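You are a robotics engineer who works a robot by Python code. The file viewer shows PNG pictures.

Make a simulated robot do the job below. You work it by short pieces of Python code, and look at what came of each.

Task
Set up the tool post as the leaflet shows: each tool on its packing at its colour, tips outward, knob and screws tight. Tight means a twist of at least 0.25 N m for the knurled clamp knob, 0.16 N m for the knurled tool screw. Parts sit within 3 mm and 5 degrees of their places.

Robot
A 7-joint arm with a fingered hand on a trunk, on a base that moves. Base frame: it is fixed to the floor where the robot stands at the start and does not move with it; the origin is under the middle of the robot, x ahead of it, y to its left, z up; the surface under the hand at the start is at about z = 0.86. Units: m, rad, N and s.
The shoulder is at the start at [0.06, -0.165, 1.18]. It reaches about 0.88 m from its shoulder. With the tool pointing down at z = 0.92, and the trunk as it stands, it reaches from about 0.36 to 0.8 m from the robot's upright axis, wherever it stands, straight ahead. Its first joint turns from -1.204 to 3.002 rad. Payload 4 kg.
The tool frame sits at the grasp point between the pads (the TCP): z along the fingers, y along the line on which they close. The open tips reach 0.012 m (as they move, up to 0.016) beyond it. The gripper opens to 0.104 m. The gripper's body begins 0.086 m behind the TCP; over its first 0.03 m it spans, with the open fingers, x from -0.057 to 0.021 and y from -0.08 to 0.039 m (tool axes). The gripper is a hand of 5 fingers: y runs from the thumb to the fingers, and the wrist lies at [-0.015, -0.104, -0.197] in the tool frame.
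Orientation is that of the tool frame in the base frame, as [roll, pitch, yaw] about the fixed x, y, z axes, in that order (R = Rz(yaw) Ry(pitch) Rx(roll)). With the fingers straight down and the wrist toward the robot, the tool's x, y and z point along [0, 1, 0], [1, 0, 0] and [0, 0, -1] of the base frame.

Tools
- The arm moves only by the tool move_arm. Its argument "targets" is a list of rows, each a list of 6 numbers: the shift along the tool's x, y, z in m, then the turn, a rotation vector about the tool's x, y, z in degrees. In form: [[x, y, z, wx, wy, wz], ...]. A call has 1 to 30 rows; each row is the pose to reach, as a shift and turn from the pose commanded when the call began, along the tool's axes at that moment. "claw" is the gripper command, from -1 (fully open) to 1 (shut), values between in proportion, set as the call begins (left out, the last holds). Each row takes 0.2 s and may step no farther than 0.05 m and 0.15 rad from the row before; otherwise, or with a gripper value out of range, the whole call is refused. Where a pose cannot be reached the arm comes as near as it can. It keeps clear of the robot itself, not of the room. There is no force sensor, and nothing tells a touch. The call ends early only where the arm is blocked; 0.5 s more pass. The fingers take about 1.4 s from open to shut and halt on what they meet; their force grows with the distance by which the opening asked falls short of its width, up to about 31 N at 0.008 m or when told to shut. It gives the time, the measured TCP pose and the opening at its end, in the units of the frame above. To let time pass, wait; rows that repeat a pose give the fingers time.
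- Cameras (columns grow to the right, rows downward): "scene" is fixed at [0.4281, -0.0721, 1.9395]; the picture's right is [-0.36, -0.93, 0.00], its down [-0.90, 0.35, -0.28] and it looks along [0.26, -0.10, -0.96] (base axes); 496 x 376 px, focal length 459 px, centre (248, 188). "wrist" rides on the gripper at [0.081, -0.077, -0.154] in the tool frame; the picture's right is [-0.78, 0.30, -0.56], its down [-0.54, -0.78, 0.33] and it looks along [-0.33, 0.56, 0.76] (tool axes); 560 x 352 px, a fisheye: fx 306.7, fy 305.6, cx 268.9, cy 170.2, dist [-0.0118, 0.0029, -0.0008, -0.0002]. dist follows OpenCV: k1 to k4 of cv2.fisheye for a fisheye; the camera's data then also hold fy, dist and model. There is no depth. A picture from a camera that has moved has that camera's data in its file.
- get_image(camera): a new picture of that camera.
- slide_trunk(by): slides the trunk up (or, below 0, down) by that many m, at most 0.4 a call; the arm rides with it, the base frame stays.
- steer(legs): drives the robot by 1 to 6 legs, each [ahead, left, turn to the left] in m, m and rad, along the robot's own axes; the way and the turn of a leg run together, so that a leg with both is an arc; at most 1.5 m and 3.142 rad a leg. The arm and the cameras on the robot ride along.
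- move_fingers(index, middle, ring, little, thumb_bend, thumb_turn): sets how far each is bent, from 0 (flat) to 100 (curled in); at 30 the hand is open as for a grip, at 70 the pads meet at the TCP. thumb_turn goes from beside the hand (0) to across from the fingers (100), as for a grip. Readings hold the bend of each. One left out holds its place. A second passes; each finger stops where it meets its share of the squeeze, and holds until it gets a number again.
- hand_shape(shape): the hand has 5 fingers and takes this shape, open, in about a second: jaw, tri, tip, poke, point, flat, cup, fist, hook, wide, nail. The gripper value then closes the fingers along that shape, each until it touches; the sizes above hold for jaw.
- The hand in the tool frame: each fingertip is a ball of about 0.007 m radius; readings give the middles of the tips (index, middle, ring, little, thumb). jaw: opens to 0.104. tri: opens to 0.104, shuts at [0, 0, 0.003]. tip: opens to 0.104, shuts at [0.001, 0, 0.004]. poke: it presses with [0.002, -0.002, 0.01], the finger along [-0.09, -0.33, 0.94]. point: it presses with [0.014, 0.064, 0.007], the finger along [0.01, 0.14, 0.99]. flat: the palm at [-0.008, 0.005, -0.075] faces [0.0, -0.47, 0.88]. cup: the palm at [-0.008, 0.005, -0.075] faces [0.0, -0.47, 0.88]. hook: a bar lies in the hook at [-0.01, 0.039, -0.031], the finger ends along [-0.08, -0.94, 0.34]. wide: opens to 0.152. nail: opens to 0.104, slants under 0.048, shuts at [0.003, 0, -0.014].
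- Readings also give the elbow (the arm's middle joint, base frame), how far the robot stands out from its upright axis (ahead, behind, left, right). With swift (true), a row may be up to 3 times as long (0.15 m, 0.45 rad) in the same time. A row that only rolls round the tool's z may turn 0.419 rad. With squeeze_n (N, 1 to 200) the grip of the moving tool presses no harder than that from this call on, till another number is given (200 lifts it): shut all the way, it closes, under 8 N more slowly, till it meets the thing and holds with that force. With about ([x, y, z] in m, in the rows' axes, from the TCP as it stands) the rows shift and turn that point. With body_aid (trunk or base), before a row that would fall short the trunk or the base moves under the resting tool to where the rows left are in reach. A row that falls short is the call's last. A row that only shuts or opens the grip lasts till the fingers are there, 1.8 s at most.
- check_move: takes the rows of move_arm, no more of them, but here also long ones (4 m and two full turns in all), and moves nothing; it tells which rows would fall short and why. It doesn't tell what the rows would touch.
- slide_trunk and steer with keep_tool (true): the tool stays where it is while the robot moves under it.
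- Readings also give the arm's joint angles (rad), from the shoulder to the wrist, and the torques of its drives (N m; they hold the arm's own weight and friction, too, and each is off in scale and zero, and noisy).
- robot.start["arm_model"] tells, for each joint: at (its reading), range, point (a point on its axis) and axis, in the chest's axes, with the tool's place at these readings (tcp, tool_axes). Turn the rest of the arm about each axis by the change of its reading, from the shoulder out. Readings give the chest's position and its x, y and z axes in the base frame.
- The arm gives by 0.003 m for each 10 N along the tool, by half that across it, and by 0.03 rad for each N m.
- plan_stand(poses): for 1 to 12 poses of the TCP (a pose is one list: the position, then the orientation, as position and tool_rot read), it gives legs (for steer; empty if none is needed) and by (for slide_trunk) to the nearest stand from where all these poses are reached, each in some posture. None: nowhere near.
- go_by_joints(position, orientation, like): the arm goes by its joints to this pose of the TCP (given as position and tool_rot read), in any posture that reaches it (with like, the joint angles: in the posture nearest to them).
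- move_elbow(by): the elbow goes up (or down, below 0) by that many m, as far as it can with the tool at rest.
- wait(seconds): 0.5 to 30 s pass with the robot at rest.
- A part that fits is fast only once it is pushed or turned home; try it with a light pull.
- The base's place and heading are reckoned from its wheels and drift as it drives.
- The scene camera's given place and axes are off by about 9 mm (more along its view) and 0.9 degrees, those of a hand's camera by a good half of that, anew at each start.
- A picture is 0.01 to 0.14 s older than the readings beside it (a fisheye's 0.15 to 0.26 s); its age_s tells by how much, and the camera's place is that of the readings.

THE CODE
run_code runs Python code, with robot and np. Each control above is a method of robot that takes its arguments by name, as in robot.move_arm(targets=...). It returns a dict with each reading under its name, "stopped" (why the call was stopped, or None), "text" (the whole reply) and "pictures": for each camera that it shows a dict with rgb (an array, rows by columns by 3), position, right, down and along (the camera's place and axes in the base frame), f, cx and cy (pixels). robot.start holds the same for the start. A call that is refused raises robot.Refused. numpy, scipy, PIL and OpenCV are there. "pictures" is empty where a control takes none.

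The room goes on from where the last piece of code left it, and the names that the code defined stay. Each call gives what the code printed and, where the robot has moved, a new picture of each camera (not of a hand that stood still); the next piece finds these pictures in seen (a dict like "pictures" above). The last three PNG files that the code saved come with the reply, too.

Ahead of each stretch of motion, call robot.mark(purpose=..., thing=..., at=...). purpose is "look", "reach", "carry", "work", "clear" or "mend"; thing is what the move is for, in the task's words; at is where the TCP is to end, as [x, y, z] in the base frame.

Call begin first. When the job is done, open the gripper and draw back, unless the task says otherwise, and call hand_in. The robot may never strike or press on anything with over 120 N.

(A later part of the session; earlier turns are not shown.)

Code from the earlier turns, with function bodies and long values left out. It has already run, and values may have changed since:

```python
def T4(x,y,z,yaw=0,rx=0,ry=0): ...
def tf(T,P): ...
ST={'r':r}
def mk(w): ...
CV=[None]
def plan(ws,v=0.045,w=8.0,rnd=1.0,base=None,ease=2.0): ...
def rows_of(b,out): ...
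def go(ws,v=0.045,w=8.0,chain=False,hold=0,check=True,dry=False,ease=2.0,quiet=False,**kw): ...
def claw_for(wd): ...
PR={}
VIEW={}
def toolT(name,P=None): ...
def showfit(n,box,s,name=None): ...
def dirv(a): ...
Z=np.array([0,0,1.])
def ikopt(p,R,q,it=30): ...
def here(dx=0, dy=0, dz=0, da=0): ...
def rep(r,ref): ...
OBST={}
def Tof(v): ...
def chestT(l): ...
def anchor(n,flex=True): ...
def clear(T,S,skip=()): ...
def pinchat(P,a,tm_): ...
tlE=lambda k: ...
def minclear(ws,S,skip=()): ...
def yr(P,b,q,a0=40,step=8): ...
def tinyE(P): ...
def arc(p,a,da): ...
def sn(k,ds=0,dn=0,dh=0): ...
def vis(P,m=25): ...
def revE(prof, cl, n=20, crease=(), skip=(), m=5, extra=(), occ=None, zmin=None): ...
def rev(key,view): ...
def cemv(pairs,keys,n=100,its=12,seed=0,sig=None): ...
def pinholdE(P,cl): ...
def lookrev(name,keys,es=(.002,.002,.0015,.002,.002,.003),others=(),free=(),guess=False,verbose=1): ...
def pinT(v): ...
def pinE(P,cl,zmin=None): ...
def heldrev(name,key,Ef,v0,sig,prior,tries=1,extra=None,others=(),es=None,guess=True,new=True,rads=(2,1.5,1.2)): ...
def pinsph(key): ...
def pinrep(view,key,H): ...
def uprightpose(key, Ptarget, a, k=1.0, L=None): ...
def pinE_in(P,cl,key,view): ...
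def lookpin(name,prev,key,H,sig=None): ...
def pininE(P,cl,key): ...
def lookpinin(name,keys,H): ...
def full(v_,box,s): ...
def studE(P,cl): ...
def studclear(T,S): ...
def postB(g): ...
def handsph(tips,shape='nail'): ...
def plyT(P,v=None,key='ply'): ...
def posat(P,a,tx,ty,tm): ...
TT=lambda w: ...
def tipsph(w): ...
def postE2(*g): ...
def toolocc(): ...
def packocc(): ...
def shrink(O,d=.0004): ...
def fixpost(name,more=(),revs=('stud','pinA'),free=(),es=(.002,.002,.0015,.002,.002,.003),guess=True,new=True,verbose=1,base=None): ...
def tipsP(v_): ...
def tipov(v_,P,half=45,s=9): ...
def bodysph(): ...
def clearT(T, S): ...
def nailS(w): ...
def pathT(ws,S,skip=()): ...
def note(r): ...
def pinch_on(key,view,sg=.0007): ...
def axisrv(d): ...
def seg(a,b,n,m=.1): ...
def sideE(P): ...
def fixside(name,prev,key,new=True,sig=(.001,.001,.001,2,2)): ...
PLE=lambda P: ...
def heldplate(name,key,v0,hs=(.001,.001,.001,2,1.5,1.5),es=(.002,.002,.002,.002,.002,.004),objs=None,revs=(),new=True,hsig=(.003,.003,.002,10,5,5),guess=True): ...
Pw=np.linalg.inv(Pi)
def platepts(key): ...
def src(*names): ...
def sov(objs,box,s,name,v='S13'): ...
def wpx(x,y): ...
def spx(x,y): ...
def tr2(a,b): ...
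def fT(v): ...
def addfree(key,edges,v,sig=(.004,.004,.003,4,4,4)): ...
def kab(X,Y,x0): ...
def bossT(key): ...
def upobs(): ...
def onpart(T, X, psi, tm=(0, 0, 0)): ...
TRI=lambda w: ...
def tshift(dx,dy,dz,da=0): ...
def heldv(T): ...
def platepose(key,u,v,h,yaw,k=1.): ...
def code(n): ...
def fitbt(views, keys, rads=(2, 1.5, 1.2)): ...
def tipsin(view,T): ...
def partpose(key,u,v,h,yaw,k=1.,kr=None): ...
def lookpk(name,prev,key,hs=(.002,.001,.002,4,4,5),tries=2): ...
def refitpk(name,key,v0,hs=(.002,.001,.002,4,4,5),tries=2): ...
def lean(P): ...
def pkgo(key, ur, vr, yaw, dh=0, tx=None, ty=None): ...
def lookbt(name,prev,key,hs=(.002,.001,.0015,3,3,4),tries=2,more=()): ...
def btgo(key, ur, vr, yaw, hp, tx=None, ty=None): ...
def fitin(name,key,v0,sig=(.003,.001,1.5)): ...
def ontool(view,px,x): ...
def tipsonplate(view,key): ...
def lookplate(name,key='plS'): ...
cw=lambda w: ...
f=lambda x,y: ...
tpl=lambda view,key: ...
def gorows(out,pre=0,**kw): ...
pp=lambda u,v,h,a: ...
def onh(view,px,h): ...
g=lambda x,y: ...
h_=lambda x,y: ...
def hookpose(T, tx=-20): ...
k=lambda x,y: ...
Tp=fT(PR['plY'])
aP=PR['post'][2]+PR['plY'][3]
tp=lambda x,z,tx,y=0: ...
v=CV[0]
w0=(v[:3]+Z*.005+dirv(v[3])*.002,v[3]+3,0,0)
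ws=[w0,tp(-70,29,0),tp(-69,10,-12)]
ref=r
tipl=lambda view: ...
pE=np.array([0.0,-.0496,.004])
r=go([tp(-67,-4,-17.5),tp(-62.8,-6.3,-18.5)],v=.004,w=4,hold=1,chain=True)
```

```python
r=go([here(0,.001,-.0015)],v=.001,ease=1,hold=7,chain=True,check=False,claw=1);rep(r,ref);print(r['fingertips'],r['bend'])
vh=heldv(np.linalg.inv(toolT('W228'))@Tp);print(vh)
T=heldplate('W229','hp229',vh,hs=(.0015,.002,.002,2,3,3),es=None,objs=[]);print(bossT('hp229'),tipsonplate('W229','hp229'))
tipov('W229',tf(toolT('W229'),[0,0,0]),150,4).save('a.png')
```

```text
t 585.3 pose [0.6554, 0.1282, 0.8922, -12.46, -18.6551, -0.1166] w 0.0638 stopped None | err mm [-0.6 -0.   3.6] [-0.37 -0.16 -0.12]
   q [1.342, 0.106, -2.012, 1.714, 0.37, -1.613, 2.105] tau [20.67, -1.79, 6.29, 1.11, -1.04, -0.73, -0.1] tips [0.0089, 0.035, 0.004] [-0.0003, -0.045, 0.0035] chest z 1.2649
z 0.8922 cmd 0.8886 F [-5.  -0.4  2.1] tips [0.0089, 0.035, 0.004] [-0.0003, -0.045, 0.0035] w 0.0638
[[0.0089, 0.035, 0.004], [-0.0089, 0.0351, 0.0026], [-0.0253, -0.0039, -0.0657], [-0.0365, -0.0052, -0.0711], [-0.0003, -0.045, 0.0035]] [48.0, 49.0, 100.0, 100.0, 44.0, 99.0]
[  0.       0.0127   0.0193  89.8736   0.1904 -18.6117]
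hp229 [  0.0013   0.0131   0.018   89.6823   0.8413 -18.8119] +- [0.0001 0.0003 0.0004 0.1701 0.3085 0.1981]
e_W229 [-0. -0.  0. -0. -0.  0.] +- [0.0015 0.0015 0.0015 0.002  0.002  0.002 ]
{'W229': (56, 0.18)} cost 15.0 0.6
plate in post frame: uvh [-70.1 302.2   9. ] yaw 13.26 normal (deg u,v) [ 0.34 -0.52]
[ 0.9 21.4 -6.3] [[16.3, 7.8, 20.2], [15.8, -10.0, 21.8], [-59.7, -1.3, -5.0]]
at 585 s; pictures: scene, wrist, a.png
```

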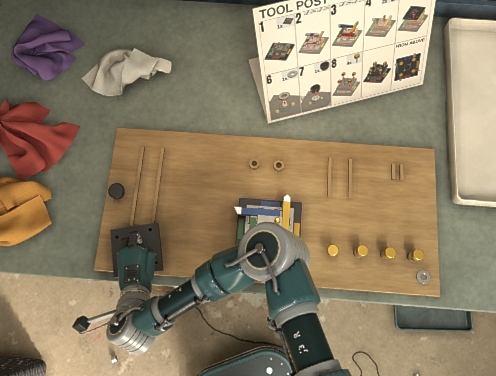

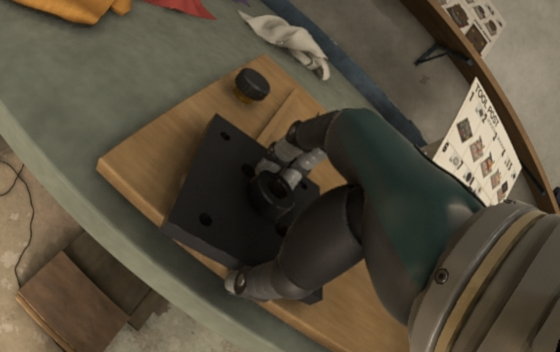

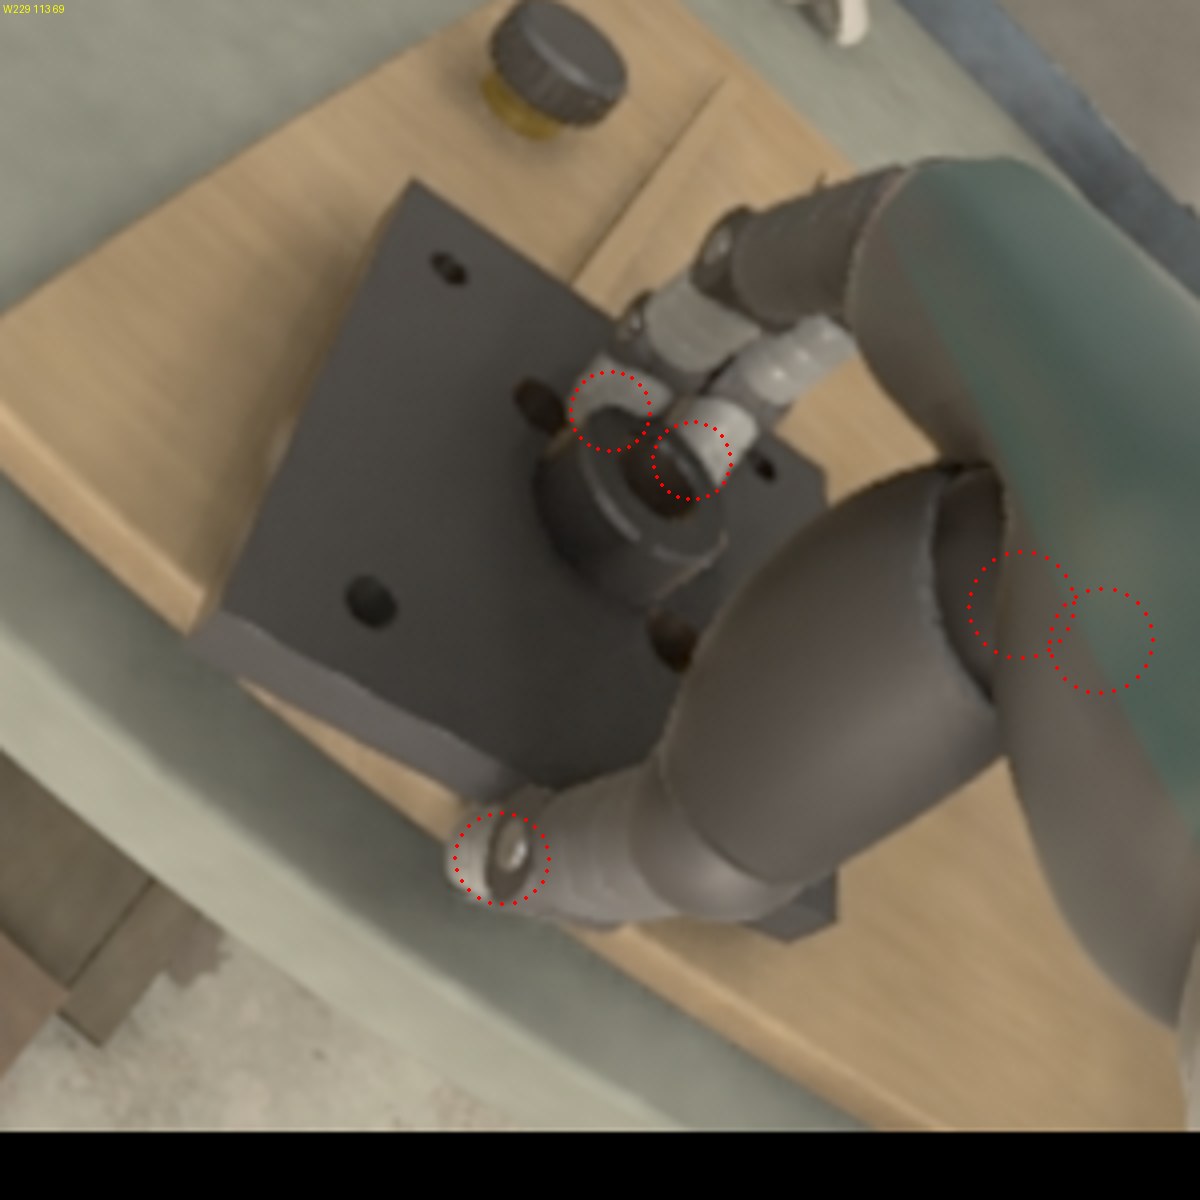

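```python
robot.mark(purpose='carry',thing='top plate',at=[float(x) for x in hookpose(Pw@T4(0,0,.0498,90))[0]])
r=go([here(0,0,.020)],v=.0035,chain=True,check=False);rep(r,ref);print(r['fingertips'],r['bend'])
T=heldplate('W230','hp230',PR['hp229'],hs=(.002,.002,.002,3,3,3),es=None,objs=[]);print(bossT('hp230'),tipsonplate('W230','hp230'))
showfit('W230',(120,60,400,340),4,'a.png')
```

```text
t 587.4 pose [0.6578, 0.1261, 0.912, -12.4025, -18.8269, -0.1167] w 0.0622 stopped None | err mm [ 1.8 -2.1  3.4] [-0.32 -0.33 -0.12]
   q [1.384, 0.12, -1.99, 1.765, 0.398, -1.639, 2.094] tau [26.14, -2.19, 9.33, 3.19, -2.25, -1.97, 0.03] tips [0.0101, 0.0355, 0.0037] [-0.0013, -0.0441, 0.0029] chest z 1.2632
z 0.912 cmd 0.9086 F [  0.5   1.6 -12.8] tips [0.0101, 0.0355, 0.0037] [-0.0013, -0.0441, 0.0029] w 0.0622
[[0.0101, 0.0355, 0.0037], [-0.0104, 0.033, 0.0046], [-0.0253, -0.0039, -0.0657], [-0.0365, -0.0052, -0.0711], [-0.0013, -0.0441, 0.0029]] [48.0, 50.0, 100.0, 100.0, 45.0, 100.0]
hp230 [  0.0025   0.0132   0.0187  87.212    2.0235 -19.5191] +- [0.0001 0.0003 0.0004 0.1659 0.3114 0.1929]
e_W230 [-0. -0. -0. -0. -0.  0.] +- [0.0015 0.0015 0.0015 0.002  0.002  0.002 ]
{'W230': (62, 0.19)} cost 14.9 0.4
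plate in post frame: uvh [-69.2 303.   28.5] yaw 15.65 normal (deg u,v) [ 1.03 -0.82]
[ 2.  21.9 -5.5] [[16.3, 7.3, 21.4], [13.3, -13.1, 20.1], [-59.4, -1.1, -4.3]]
at 587 s; pictures: scene, wrist, a.png
```

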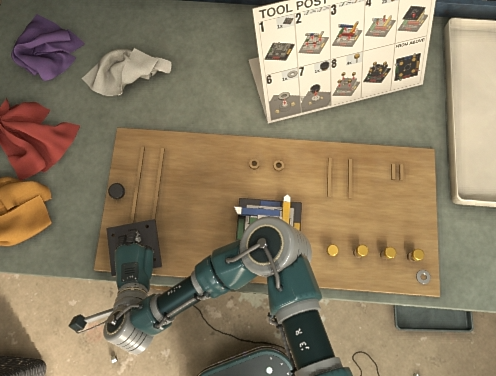

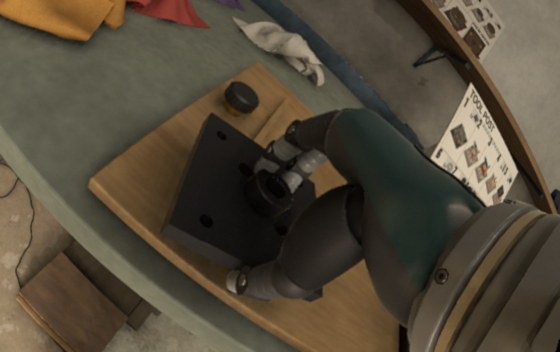

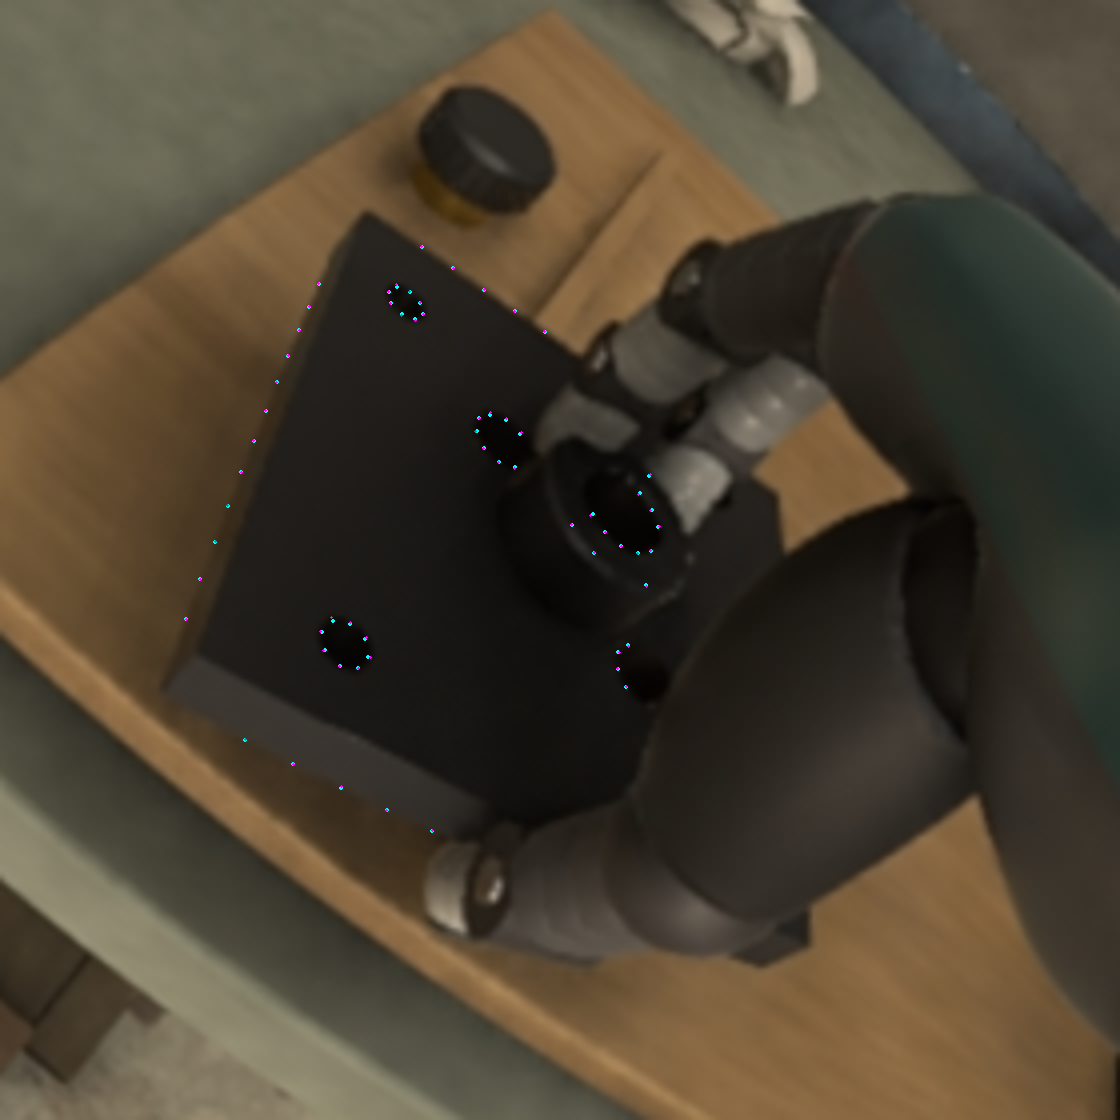

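```python
def HS(key):
    t_=ST['r']['fingertips'];S=np.r_[TRI(.066)];return S
ws=[platepose('hp230',-58,285,27,22),platepose('hp230',-32,170,27,88)]
pathT(ws,TRI(.075),skip=('plate',));pathT(ws,platepts('hp230'),skip=('plate',))
b,out=plan(ws,v=.02,w=8.4,base=CV[0],ease=1.5);print(len(out),robot.check_move(targets=rows_of(b,out))['text'].split('\n')[0])
r=gorows(out);rep(r,ref);print(r['fingertips'],r['bend'])
T=heldplate('W231','hp231',PR['hp230'],hs=(.002,.002,.002,4,3,3),es=None,objs=[]);print(bossT('hp231'),tipsonplate('W231','hp231'))
showfit('W231',(60,40,420,352),4,'a.png')
```

```text
{'board': (14.0, 0.1, 15), 'table': (22.9, 0.0, 15), 'post': (27.9, 0.98, 15), 'railR': (30.4, 0.17, 15), 'railL': (35.6, 0.0, 0), 'gt': (47.6, 0.98, 22)}
{'railR': (15.4, 0.0, 29), 'railL': (16.4, 0.0, 134), 'board': (22.6, 0.0, 14), 'bt': (28.6, 0.98, 0), 'table': (31.6, 0.0, 14), 'post': (38.9, 0.98, 0)}
11 every row is in reach
t 590.0 pose [0.6448, -0.029, 0.9116, 60.0953, -19.567, -1.5775] w 0.0609 stopped None | err mm [ 1.4 -1.4  1.9] [-0.2   0.02 -0.47]
   q [1.534, 0.915, -2.154, 1.831, -0.291, 0.045, 1.59] tau [24.0, -1.22, 11.11, 5.0, 0.37, -0.1, 0.05] tips [0.0088, 0.0371, 0.004] [0.0015, -0.0441, 0.0032] chest z 1.2635
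z 0.9116 cmd 0.9097 F [  3.4   1.2 -13. ] tips [0.0088, 0.0371, 0.004] [0.0015, -0.0441, 0.0032] w 0.0609
[[0.0088, 0.0371, 0.004], [-0.0104, 0.033, 0.0046], [-0.0253, -0.0039, -0.0657], [-0.0365, -0.0052, -0.0711], [0.0015, -0.0441, 0.0032]] [47.0, 50.0, 100.0, 100.0, 46.0, 99.0]
hp231 [  0.0034   0.0136   0.0191  87.8167   2.704  -19.4582] +- [0.0001 0.0003 0.0004 0.1629 0.2947 0.1895]
e_W231 [ 0.  0.  0. -0.  0.  0.] +- [0.0015 0.0015 0.0015 0.002  0.002  0.002 ]
{'W231': (66, 0.22)} cost 22.9 0.2
plate in post frame: uvh [-32.5 170.4  27.3] yaw 87.32 normal (deg u,v) [ 0.53 -0.06]
[ 2.5 22.2 -5.1] [[17.3, 5.6, 21.8], [13.0, -13.6, 20.6], [-59.7, 0.1, -4.3]]
at 590 s; pictures: scene, wrist, a.png
```

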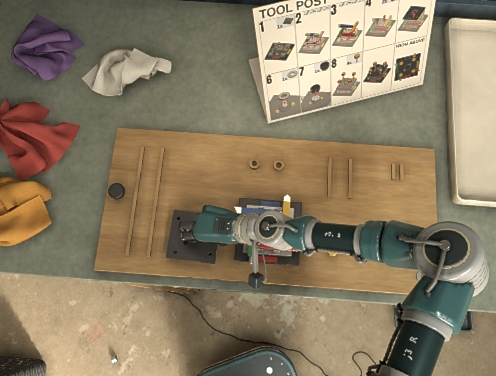

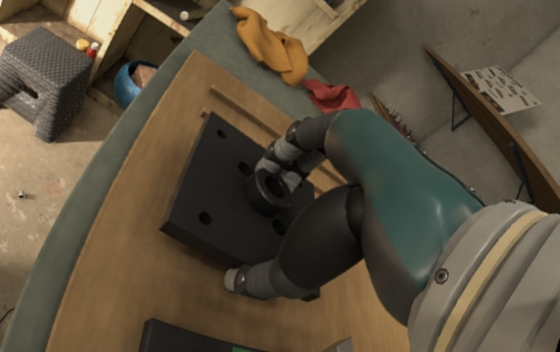

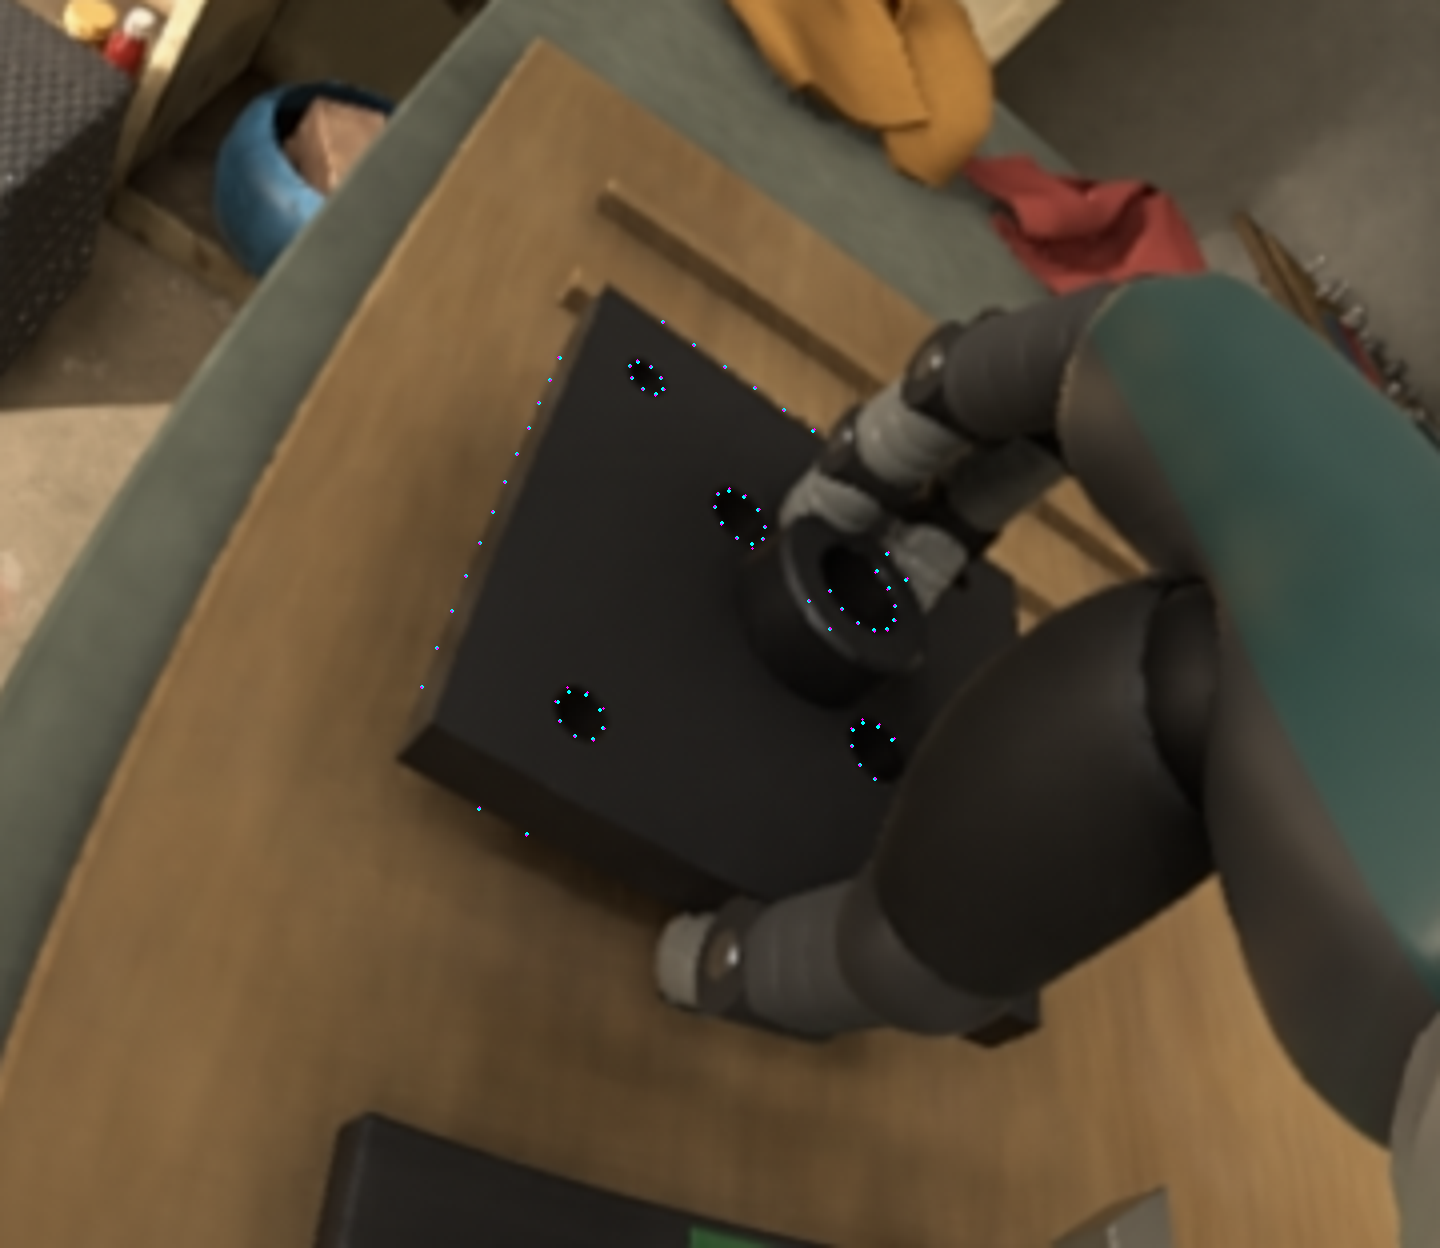

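```python
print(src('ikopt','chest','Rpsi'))
K='hp231'
ws=[platepose(K,-30,160,75,90),platepose(K,-26,120,104,90),platepose(K,-22,30,104,90),platepose(K,0,0,101,90)]
pathT(ws,TRI(.075),skip=('plate',));pathT(ws,platepts(K),skip=('plate',))
b,out=plan(ws,v=.004,w=2,base=CV[0])
Sth=np.array([[.001,-.044,.003,.010]])
print('stud: thumb',min(studclear(Tof(x),Sth)[0] for x in out),'hand',min(studclear(Tof(x),TRI(.075))[0] for x in out),'plate',min(studclear(Tof(x),platepts(K))[0] for x in out))
ws2=ws+[platepose(K,0,0,49.8,90)]
b,out=plan(ws2,v=.02,w=8,base=CV[0]);q=np.array(ST['r']['joint angles']);C=chestT(ST['r']);Ci=np.linalg.inv(C)
for x in out:
    Tt=Ci@Tof(x);q,e,ps=ikopt(Tt[:3,3],Tt[:3,:3],q,15);print(q.round(2),round(e,5))
```

```text
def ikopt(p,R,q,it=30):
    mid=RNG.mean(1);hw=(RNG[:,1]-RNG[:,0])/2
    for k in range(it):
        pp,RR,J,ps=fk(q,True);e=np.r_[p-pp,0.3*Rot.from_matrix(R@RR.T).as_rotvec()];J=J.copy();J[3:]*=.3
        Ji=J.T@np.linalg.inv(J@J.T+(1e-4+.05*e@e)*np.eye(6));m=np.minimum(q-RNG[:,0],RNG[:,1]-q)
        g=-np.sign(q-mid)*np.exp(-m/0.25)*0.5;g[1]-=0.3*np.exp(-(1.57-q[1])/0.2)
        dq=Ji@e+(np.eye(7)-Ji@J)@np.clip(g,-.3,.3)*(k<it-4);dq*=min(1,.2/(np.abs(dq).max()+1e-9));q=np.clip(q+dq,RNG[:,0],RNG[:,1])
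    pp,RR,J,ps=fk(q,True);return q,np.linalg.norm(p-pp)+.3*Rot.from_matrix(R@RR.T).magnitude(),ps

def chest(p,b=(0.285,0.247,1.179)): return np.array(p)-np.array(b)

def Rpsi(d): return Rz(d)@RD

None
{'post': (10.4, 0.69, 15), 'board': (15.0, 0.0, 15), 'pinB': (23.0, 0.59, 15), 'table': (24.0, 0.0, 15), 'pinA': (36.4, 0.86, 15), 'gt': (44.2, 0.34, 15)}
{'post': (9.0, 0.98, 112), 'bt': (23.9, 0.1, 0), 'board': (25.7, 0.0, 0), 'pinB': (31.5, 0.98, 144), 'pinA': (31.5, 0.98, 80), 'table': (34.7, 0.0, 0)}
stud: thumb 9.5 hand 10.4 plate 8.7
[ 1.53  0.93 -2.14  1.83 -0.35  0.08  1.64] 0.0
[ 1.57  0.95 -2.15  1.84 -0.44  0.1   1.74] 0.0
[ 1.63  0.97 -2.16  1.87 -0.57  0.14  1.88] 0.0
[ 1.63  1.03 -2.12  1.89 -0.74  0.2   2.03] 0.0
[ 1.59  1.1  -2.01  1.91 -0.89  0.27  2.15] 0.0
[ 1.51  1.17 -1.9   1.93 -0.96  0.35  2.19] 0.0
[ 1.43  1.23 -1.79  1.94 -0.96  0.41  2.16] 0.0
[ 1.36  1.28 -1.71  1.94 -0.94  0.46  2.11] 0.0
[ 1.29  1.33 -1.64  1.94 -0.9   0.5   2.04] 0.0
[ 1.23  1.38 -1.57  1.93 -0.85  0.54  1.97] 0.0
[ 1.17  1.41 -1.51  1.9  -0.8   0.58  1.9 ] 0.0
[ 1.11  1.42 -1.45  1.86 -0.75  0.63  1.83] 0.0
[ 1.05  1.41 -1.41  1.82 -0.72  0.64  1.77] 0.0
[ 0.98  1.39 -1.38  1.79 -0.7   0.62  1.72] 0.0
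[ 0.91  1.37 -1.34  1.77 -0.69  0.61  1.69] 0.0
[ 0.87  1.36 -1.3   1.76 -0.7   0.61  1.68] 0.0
at 590 s; pictures: none, as the robot has not moved
```

```python
ws=[platepose(K,-31,162,75,89),platepose(K,-27,122,106,90),platepose(K,-24,32,106,90),platepose(K,0,0,101,90)]
b,out=plan(ws,v=[.022,.026,.03,.016],w=8,base=CV[0],ease=2);print(len(out),robot.check_move(targets=rows_of(b,out))['text'].split('\n')[0])
r=gorows(out);rep(r,ref);print(r['fingertips'],r['bend'])
T=heldplate('W232','hp232',PR['hp231'],hs=(.002,.002,.002,3,3,3),es=None,objs=[]);print(bossT('hp232'),tipsonplate('W232','hp232'))
showfit('W232',(60,40,420,352),4,'a.png')
```

```text
12 every row is in reach
t 592.9 pose [0.6022, -0.1973, 0.9858, 63.0666, -19.4477, -2.2196] w 0.0608 stopped None | err mm [ 1.2 -1.3  1.8] [ 0.05  0.09 -0.21]
   q [1.738, 1.396, -2.135, 1.848, -0.569, 0.576, 1.703] tau [17.33, -2.9, 10.94, 3.44, 1.54, -0.55, -0.04] tips [0.0088, 0.0371, 0.004] [0.0007, -0.0444, 0.0029] chest z 1.2616
z 0.9858 cmd 0.984 F [-0.1 -3.3 -9.2] tips [0.0088, 0.0371, 0.004] [0.0007, -0.0444, 0.0029] w 0.0608
[[0.0088, 0.0371, 0.004], [-0.0074, 0.0328, 0.0039], [-0.0253, -0.0039, -0.0657], [-0.0365, -0.0052, -0.0711], [0.0007, -0.0444, 0.0029]] [47.0, 50.0, 100.0, 100.0, 46.0, 99.0]
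hp232 [  0.004    0.0137   0.0193  86.1751   2.1802 -19.6526] +- [0.0001 0.0003 0.0004 0.1678 0.2832 0.18  ]
e_W232 [ 0.  0.  0. -0. -0.  0.] +- [0.0015 0.0015 0.0015 0.002  0.002  0.002 ]
{'W232': (67, 0.2)} cost 17.6 0.1
plate in post frame: uvh [  1.2  -0.7 102.5] yaw 91.59 normal (deg u,v) [-1.23  0.32]
[ 3.6 22.3 -4.9] [[17.2, 4.0, 22.2], [12.1, -11.9, 21.1], [-60.3, 0.4, -4.1]]
at 593 s; pictures: scene, wrist, a.png
```

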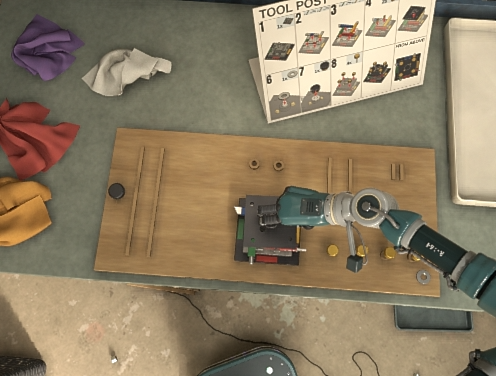

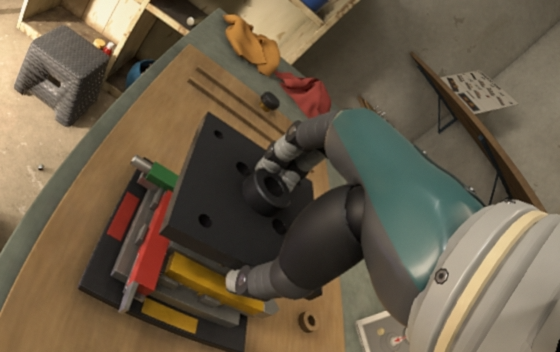

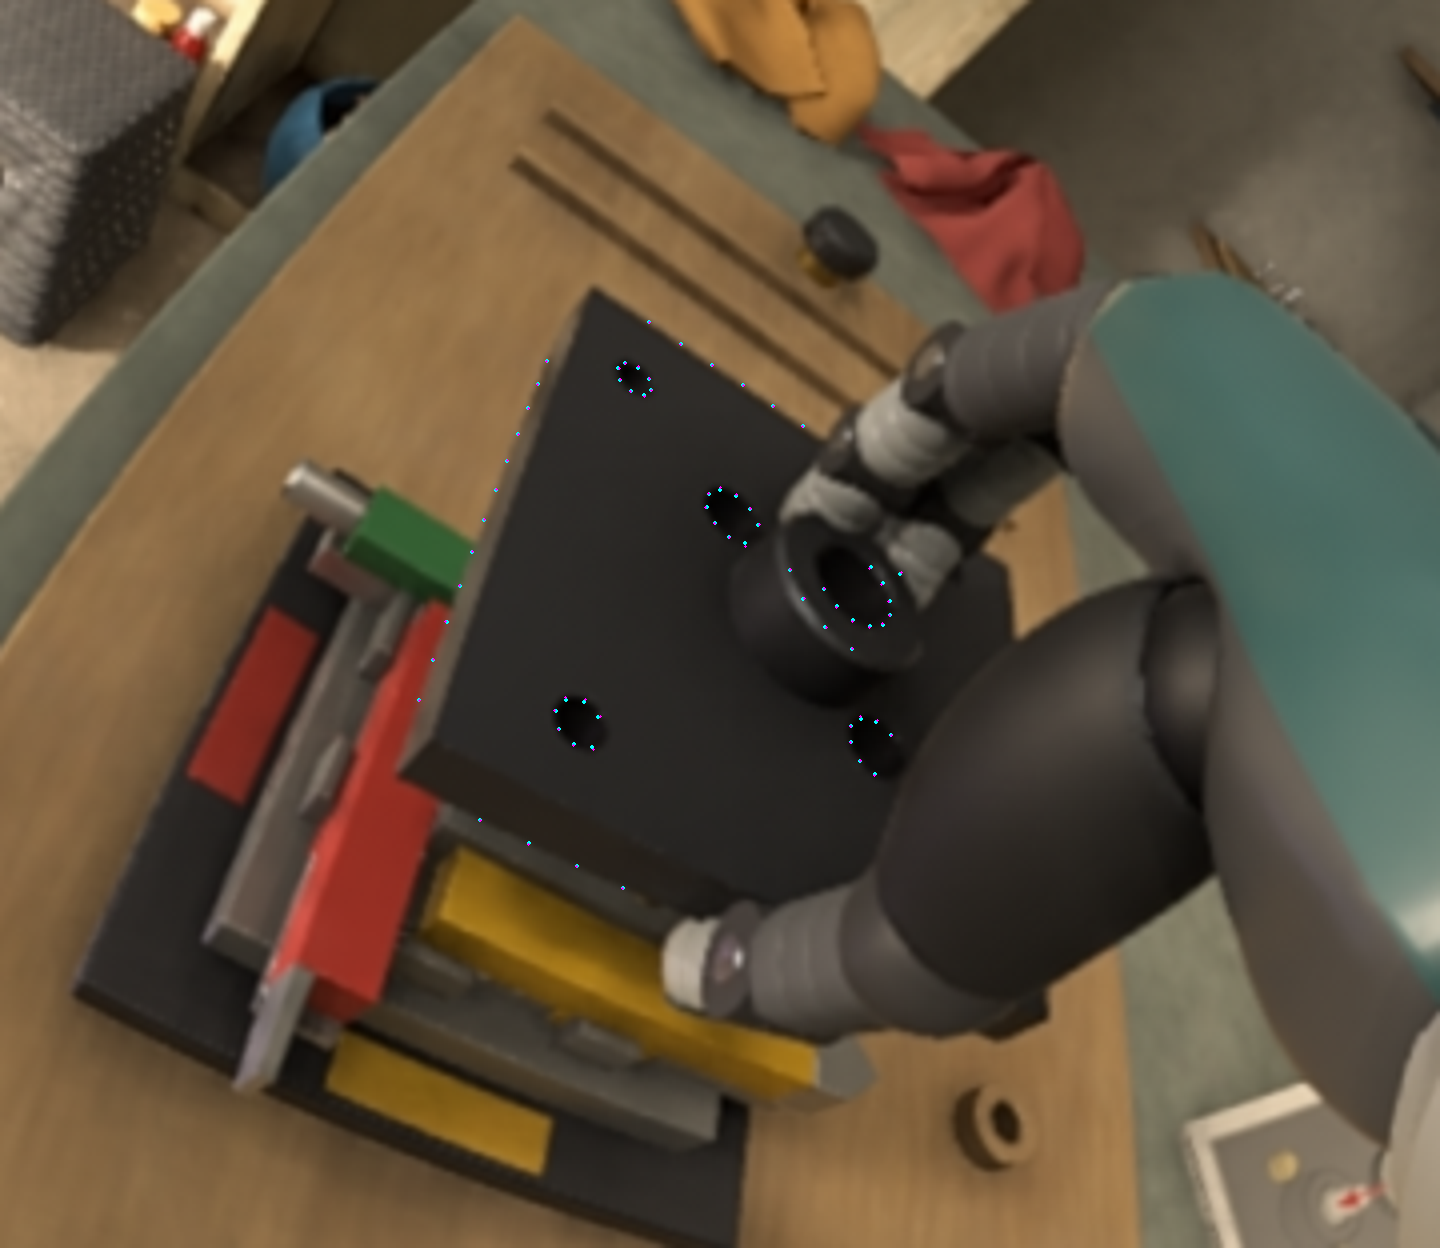

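```python
T=heldplate('W232','hp232',PR['hp232'].copy(),hs=None,new=False)
showfit('W232',(60,100,360,352),5,'a.png')
```

```text
hp232 [  0.004    0.0136   0.0193  86.1895   2.1979 -19.6725] +- [0.0001 0.0003 0.0004 0.1649 0.2801 0.179 ]
e_W232 [ 0.0003 -0.0008 -0.0002  0.0004 -0.0023  0.0017] +- [0.0002 0.0002 0.0003 0.0017 0.0015 0.0012]
{'W232': (213, 0.22)} cost 67.6 2.4
plate in post frame: uvh [  1.8  -1.4 102.3] yaw 91.44 normal (deg u,v) [-1.3   0.36]
at 593 s; pictures: a.png
```

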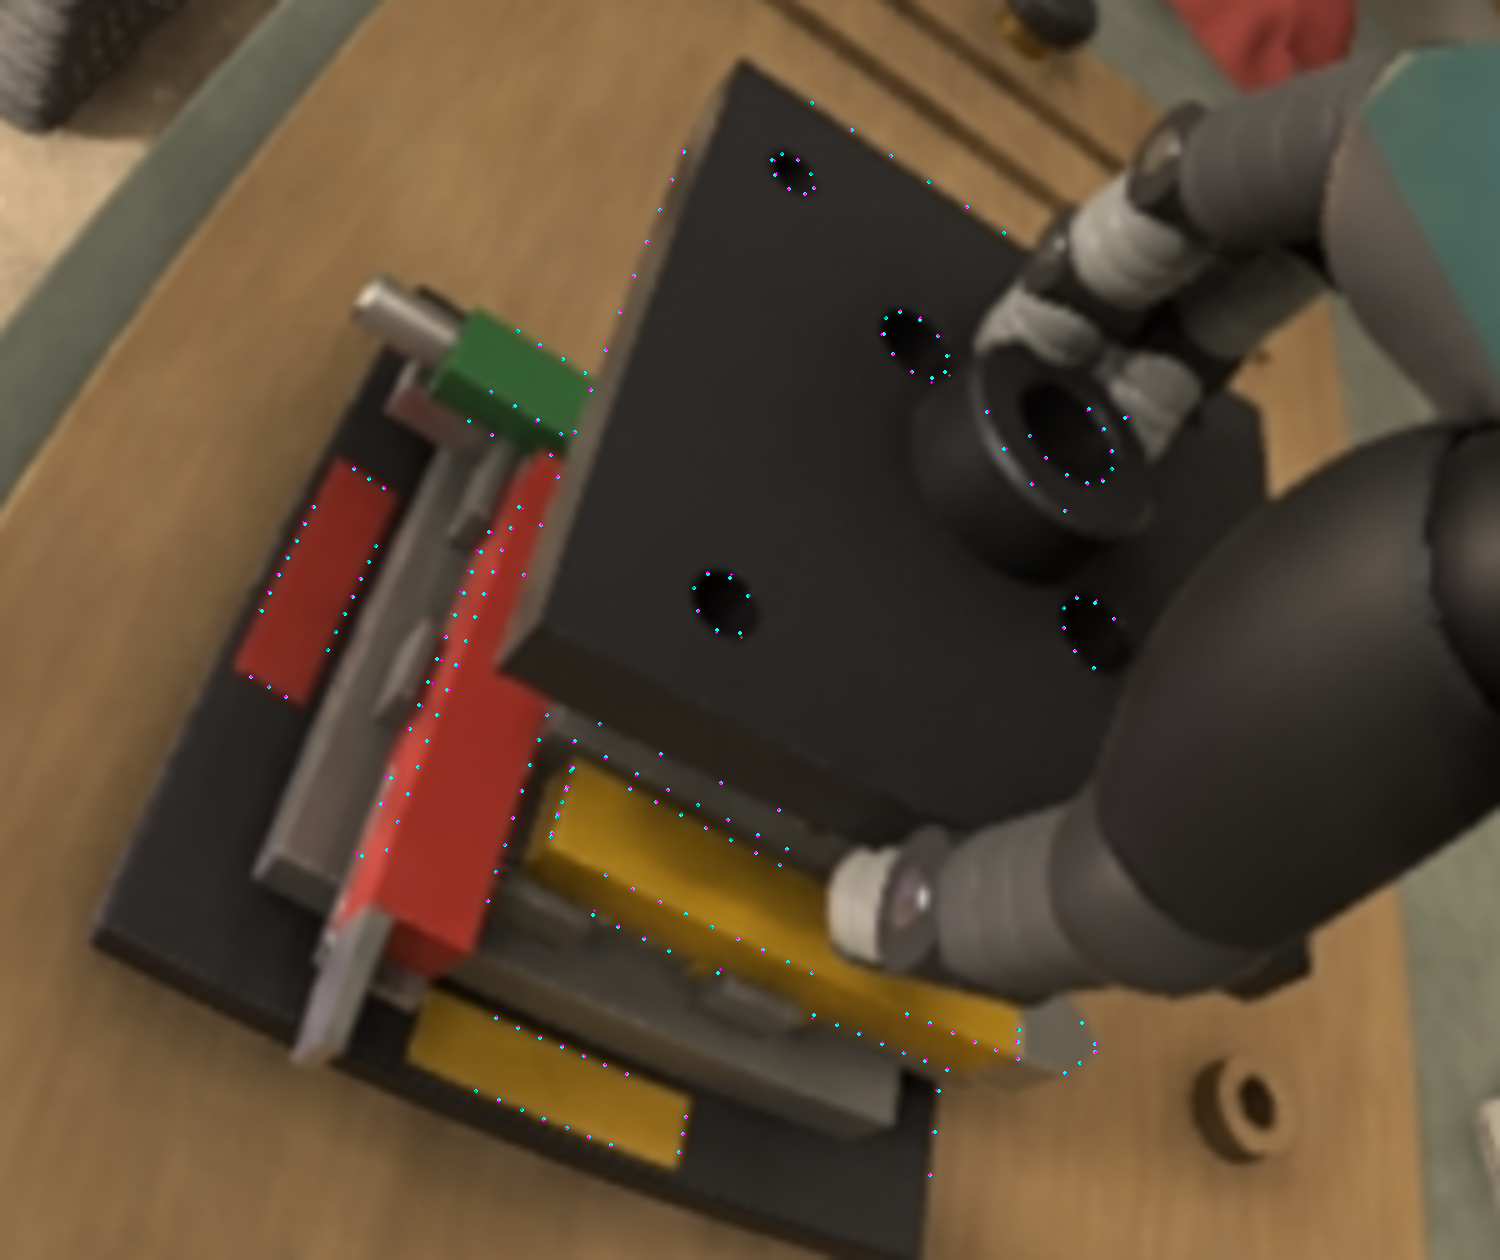

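```python
anchor('W232',flex=False);K='hp232';ref=r
ws=[platepose(K,0.3,0,97,89.6),platepose(K,0.3,0,81,89.6)]
b,out=plan(ws,v=[.004,.006],w=3,base=CV[0],ease=1);print(len(out))
r=gorows(out);rep(r,ref);print(r['fingertips'],r['bend'])
T=heldplate('W233','hp233',PR['hp232'].copy(),hs=(.002,.002,.002,3,3,3));print(bossT('hp233'),tipsonplate('W233','hp233'))
showfit('W233',(60,100,360,352),5,'a.png')
```

```text
6
t 594.9 pose [0.6, -0.1941, 0.9638, 60.9218, -19.6854, -0.7013] w 0.0609 stopped None | err mm [-1.4  2.4 -0.3] [0.02 0.08 0.23]
   q [1.669, 1.381, -2.131, 1.834, -0.501, 0.527, 1.641] tau [18.11, -1.91, 10.89, 4.01, 1.42, -0.13, 0.01] tips [0.0088, 0.0371, 0.004] [0.0009, -0.0439, 0.0028] chest z 1.2616
z 0.9638 cmd 0.9641 F [ 3.   1.8 -2.2] tips [0.0088, 0.0371, 0.004] [0.0009, -0.0439, 0.0028] w 0.0609
[[0.0088, 0.0371, 0.004], [-0.0074, 0.0328, 0.0039], [-0.0253, -0.0039, -0.0657], [-0.0365, -0.0052, -0.0711], [0.0009, -0.0439, 0.0028]] [47.0, 50.0, 100.0, 100.0, 46.0, 99.0]
hp233 [  0.0045   0.0135   0.0191  87.5115   2.3035 -19.6353] +- [0.0001 0.0003 0.0004 0.1681 0.2879 0.1773]
e_W233 [ 0.0002 -0.0007 -0.0015 -0.0006 -0.0012  0.0005] +- [0.0002 0.0002 0.0003 0.0018 0.0015 0.0013]
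{'W233': (157, 0.21)} cost 50.1 1.8
plate in post frame: uvh [-0.9 -0.4 80.1] yaw 88.45 normal (deg u,v) [ 0.65 -0.25]
[ 3.8 22.2 -5.1] [[17.3, 4.2, 22.1], [12.6, -11.9, 21.1], [-59.6, -1.2, -3.9]]
at 595 s; pictures: scene, wrist, a.png
```

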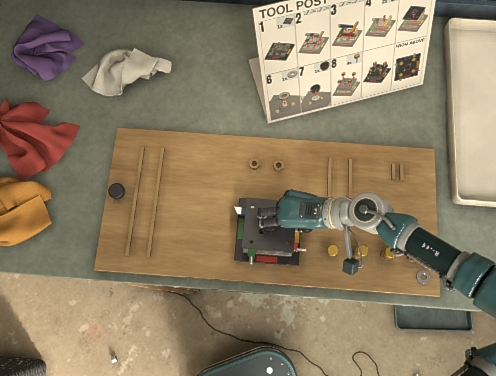

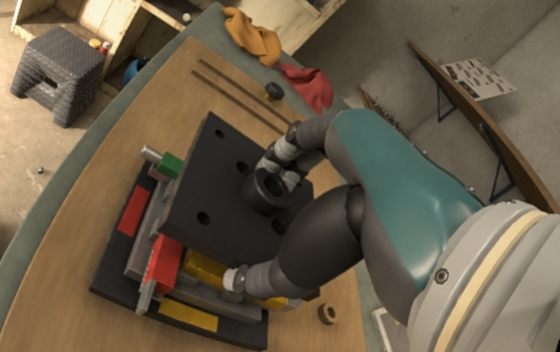

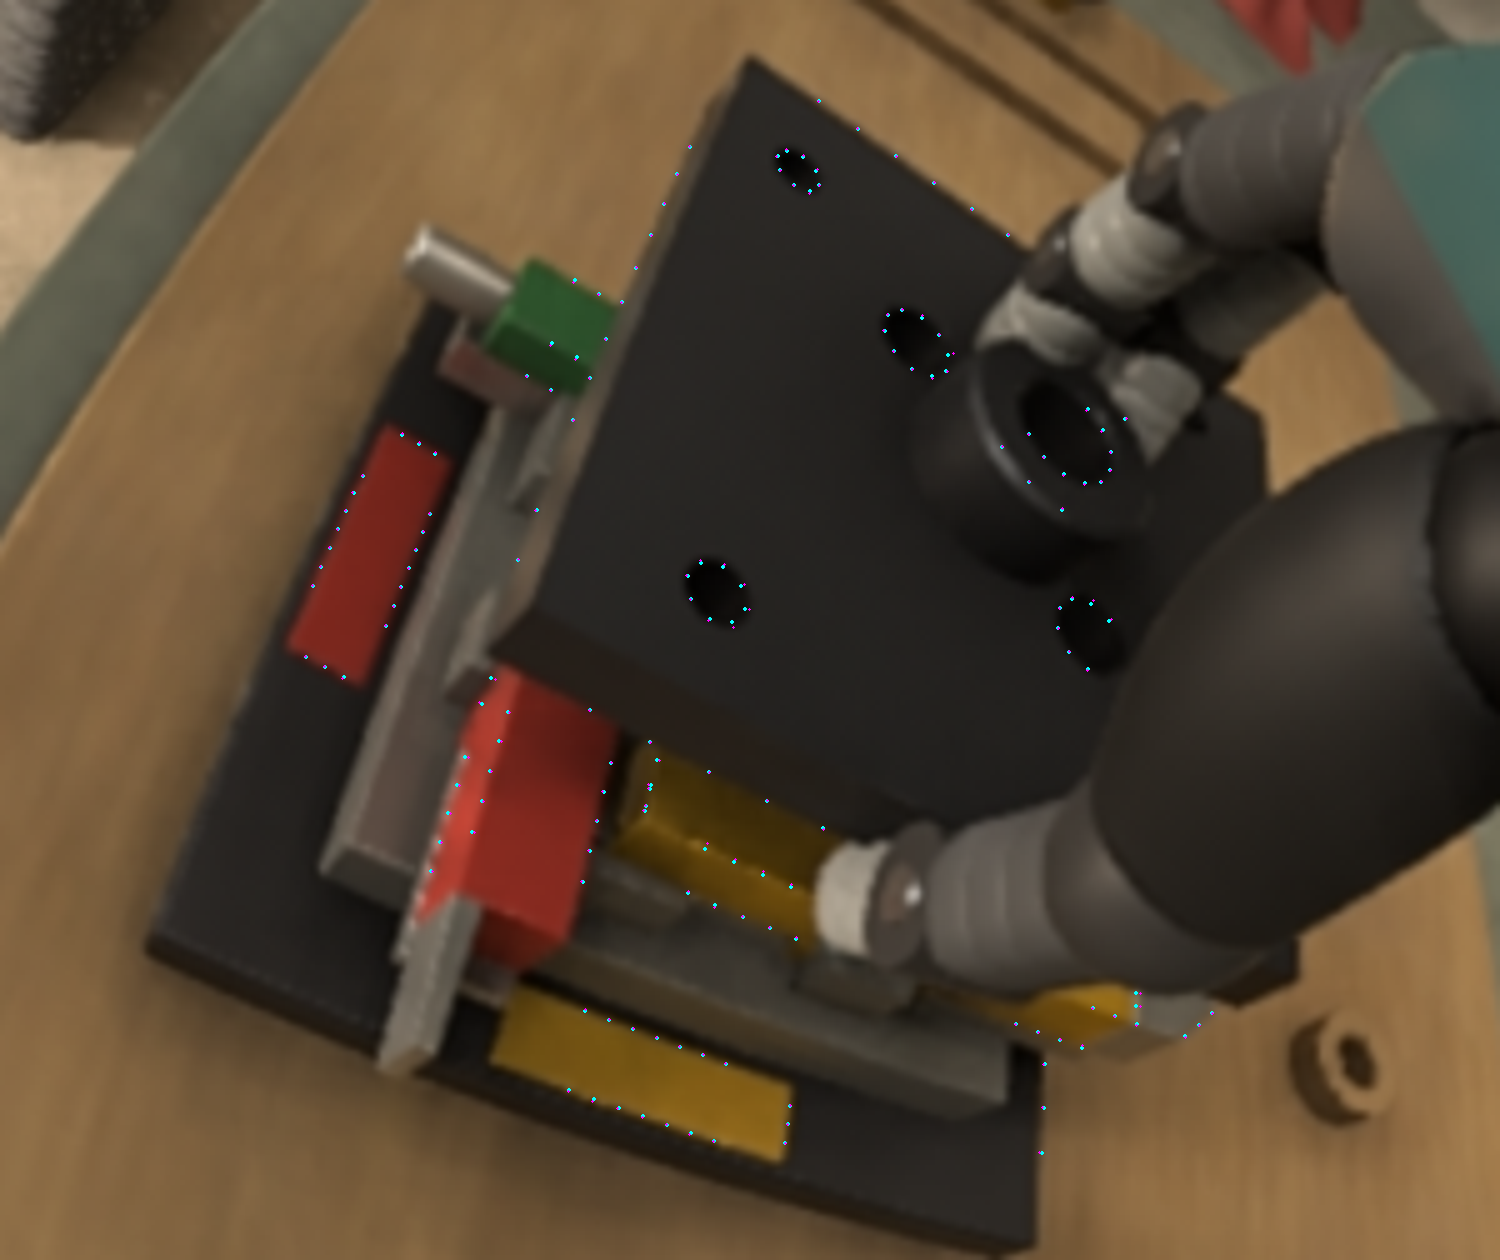

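```python
anchor('W233',flex=False);K='hp233';ref=r
ws=[platepose(K,0.1,0,78,90),platepose(K,0.1,0,62,90)]
b,out=plan(ws,v=[.002,.005],w=3,base=CV[0],ease=1);print(len(out))
r=gorows(out);rep(r,ref);print(r['fingertips'],r['bend'])
T=heldplate('W234','hp234',PR['hp233'].copy(),hs=(.002,.002,.003,3,3,3));print(bossT('hp234'),tipsonplate('W234','hp234'))
showfit('W234',(60,100,360,352),5,'a.png')
```

```text
6
t 596.5 pose [0.6013, -0.1943, 0.9477, 62.2949, -19.7381, -1.6949] w 0.0609 stopped None | err mm [-0.8  2.2  2.6] [-0.35 -0.03 -0.2 ]
   q [1.607, 1.354, -2.11, 1.801, -0.445, 0.525, 1.545] tau [17.75, -2.13, 10.9, 3.87, 1.48, 0.06, -0.03] tips [0.0088, 0.0371, 0.004] [0.0009, -0.0439, 0.0028] chest z 1.2616
z 0.9477 cmd 0.9451 F [ 0.6  0.1 -0.2] tips [0.0088, 0.0371, 0.004] [0.0009, -0.0439, 0.0028] w 0.0609
[[0.0088, 0.0371, 0.004], [-0.0074, 0.0328, 0.0039], [-0.0253, -0.0039, -0.0657], [-0.0365, -0.0052, -0.0711], [0.0009, -0.0439, 0.0028]] [47.0, 50.0, 100.0, 100.0, 46.0, 99.0]
hp234 [  0.0046   0.0133   0.0188  86.8798   2.6388 -19.6465] +- [0.0001 0.0003 0.0004 0.1767 0.2861 0.1824]
e_W234 [ 0.0015 -0.0006  0.0002 -0.0002 -0.0015  0.0014] +- [0.0002 0.0002 0.0003 0.0019 0.0016 0.0014]
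{'W234': (128, 0.2)} cost 40.9 2.3
plate in post frame: uvh [ 0.3 -0.2 65. ] yaw 90.38 normal (deg u,v) [-0.09 -0.01]
[ 3.9 22.  -5.3] [[17.6, 3.9, 21.9], [12.7, -12.1, 21.0], [-59.4, -0.7, -4.1]]
at 597 s; pictures: scene, wrist, a.png
```

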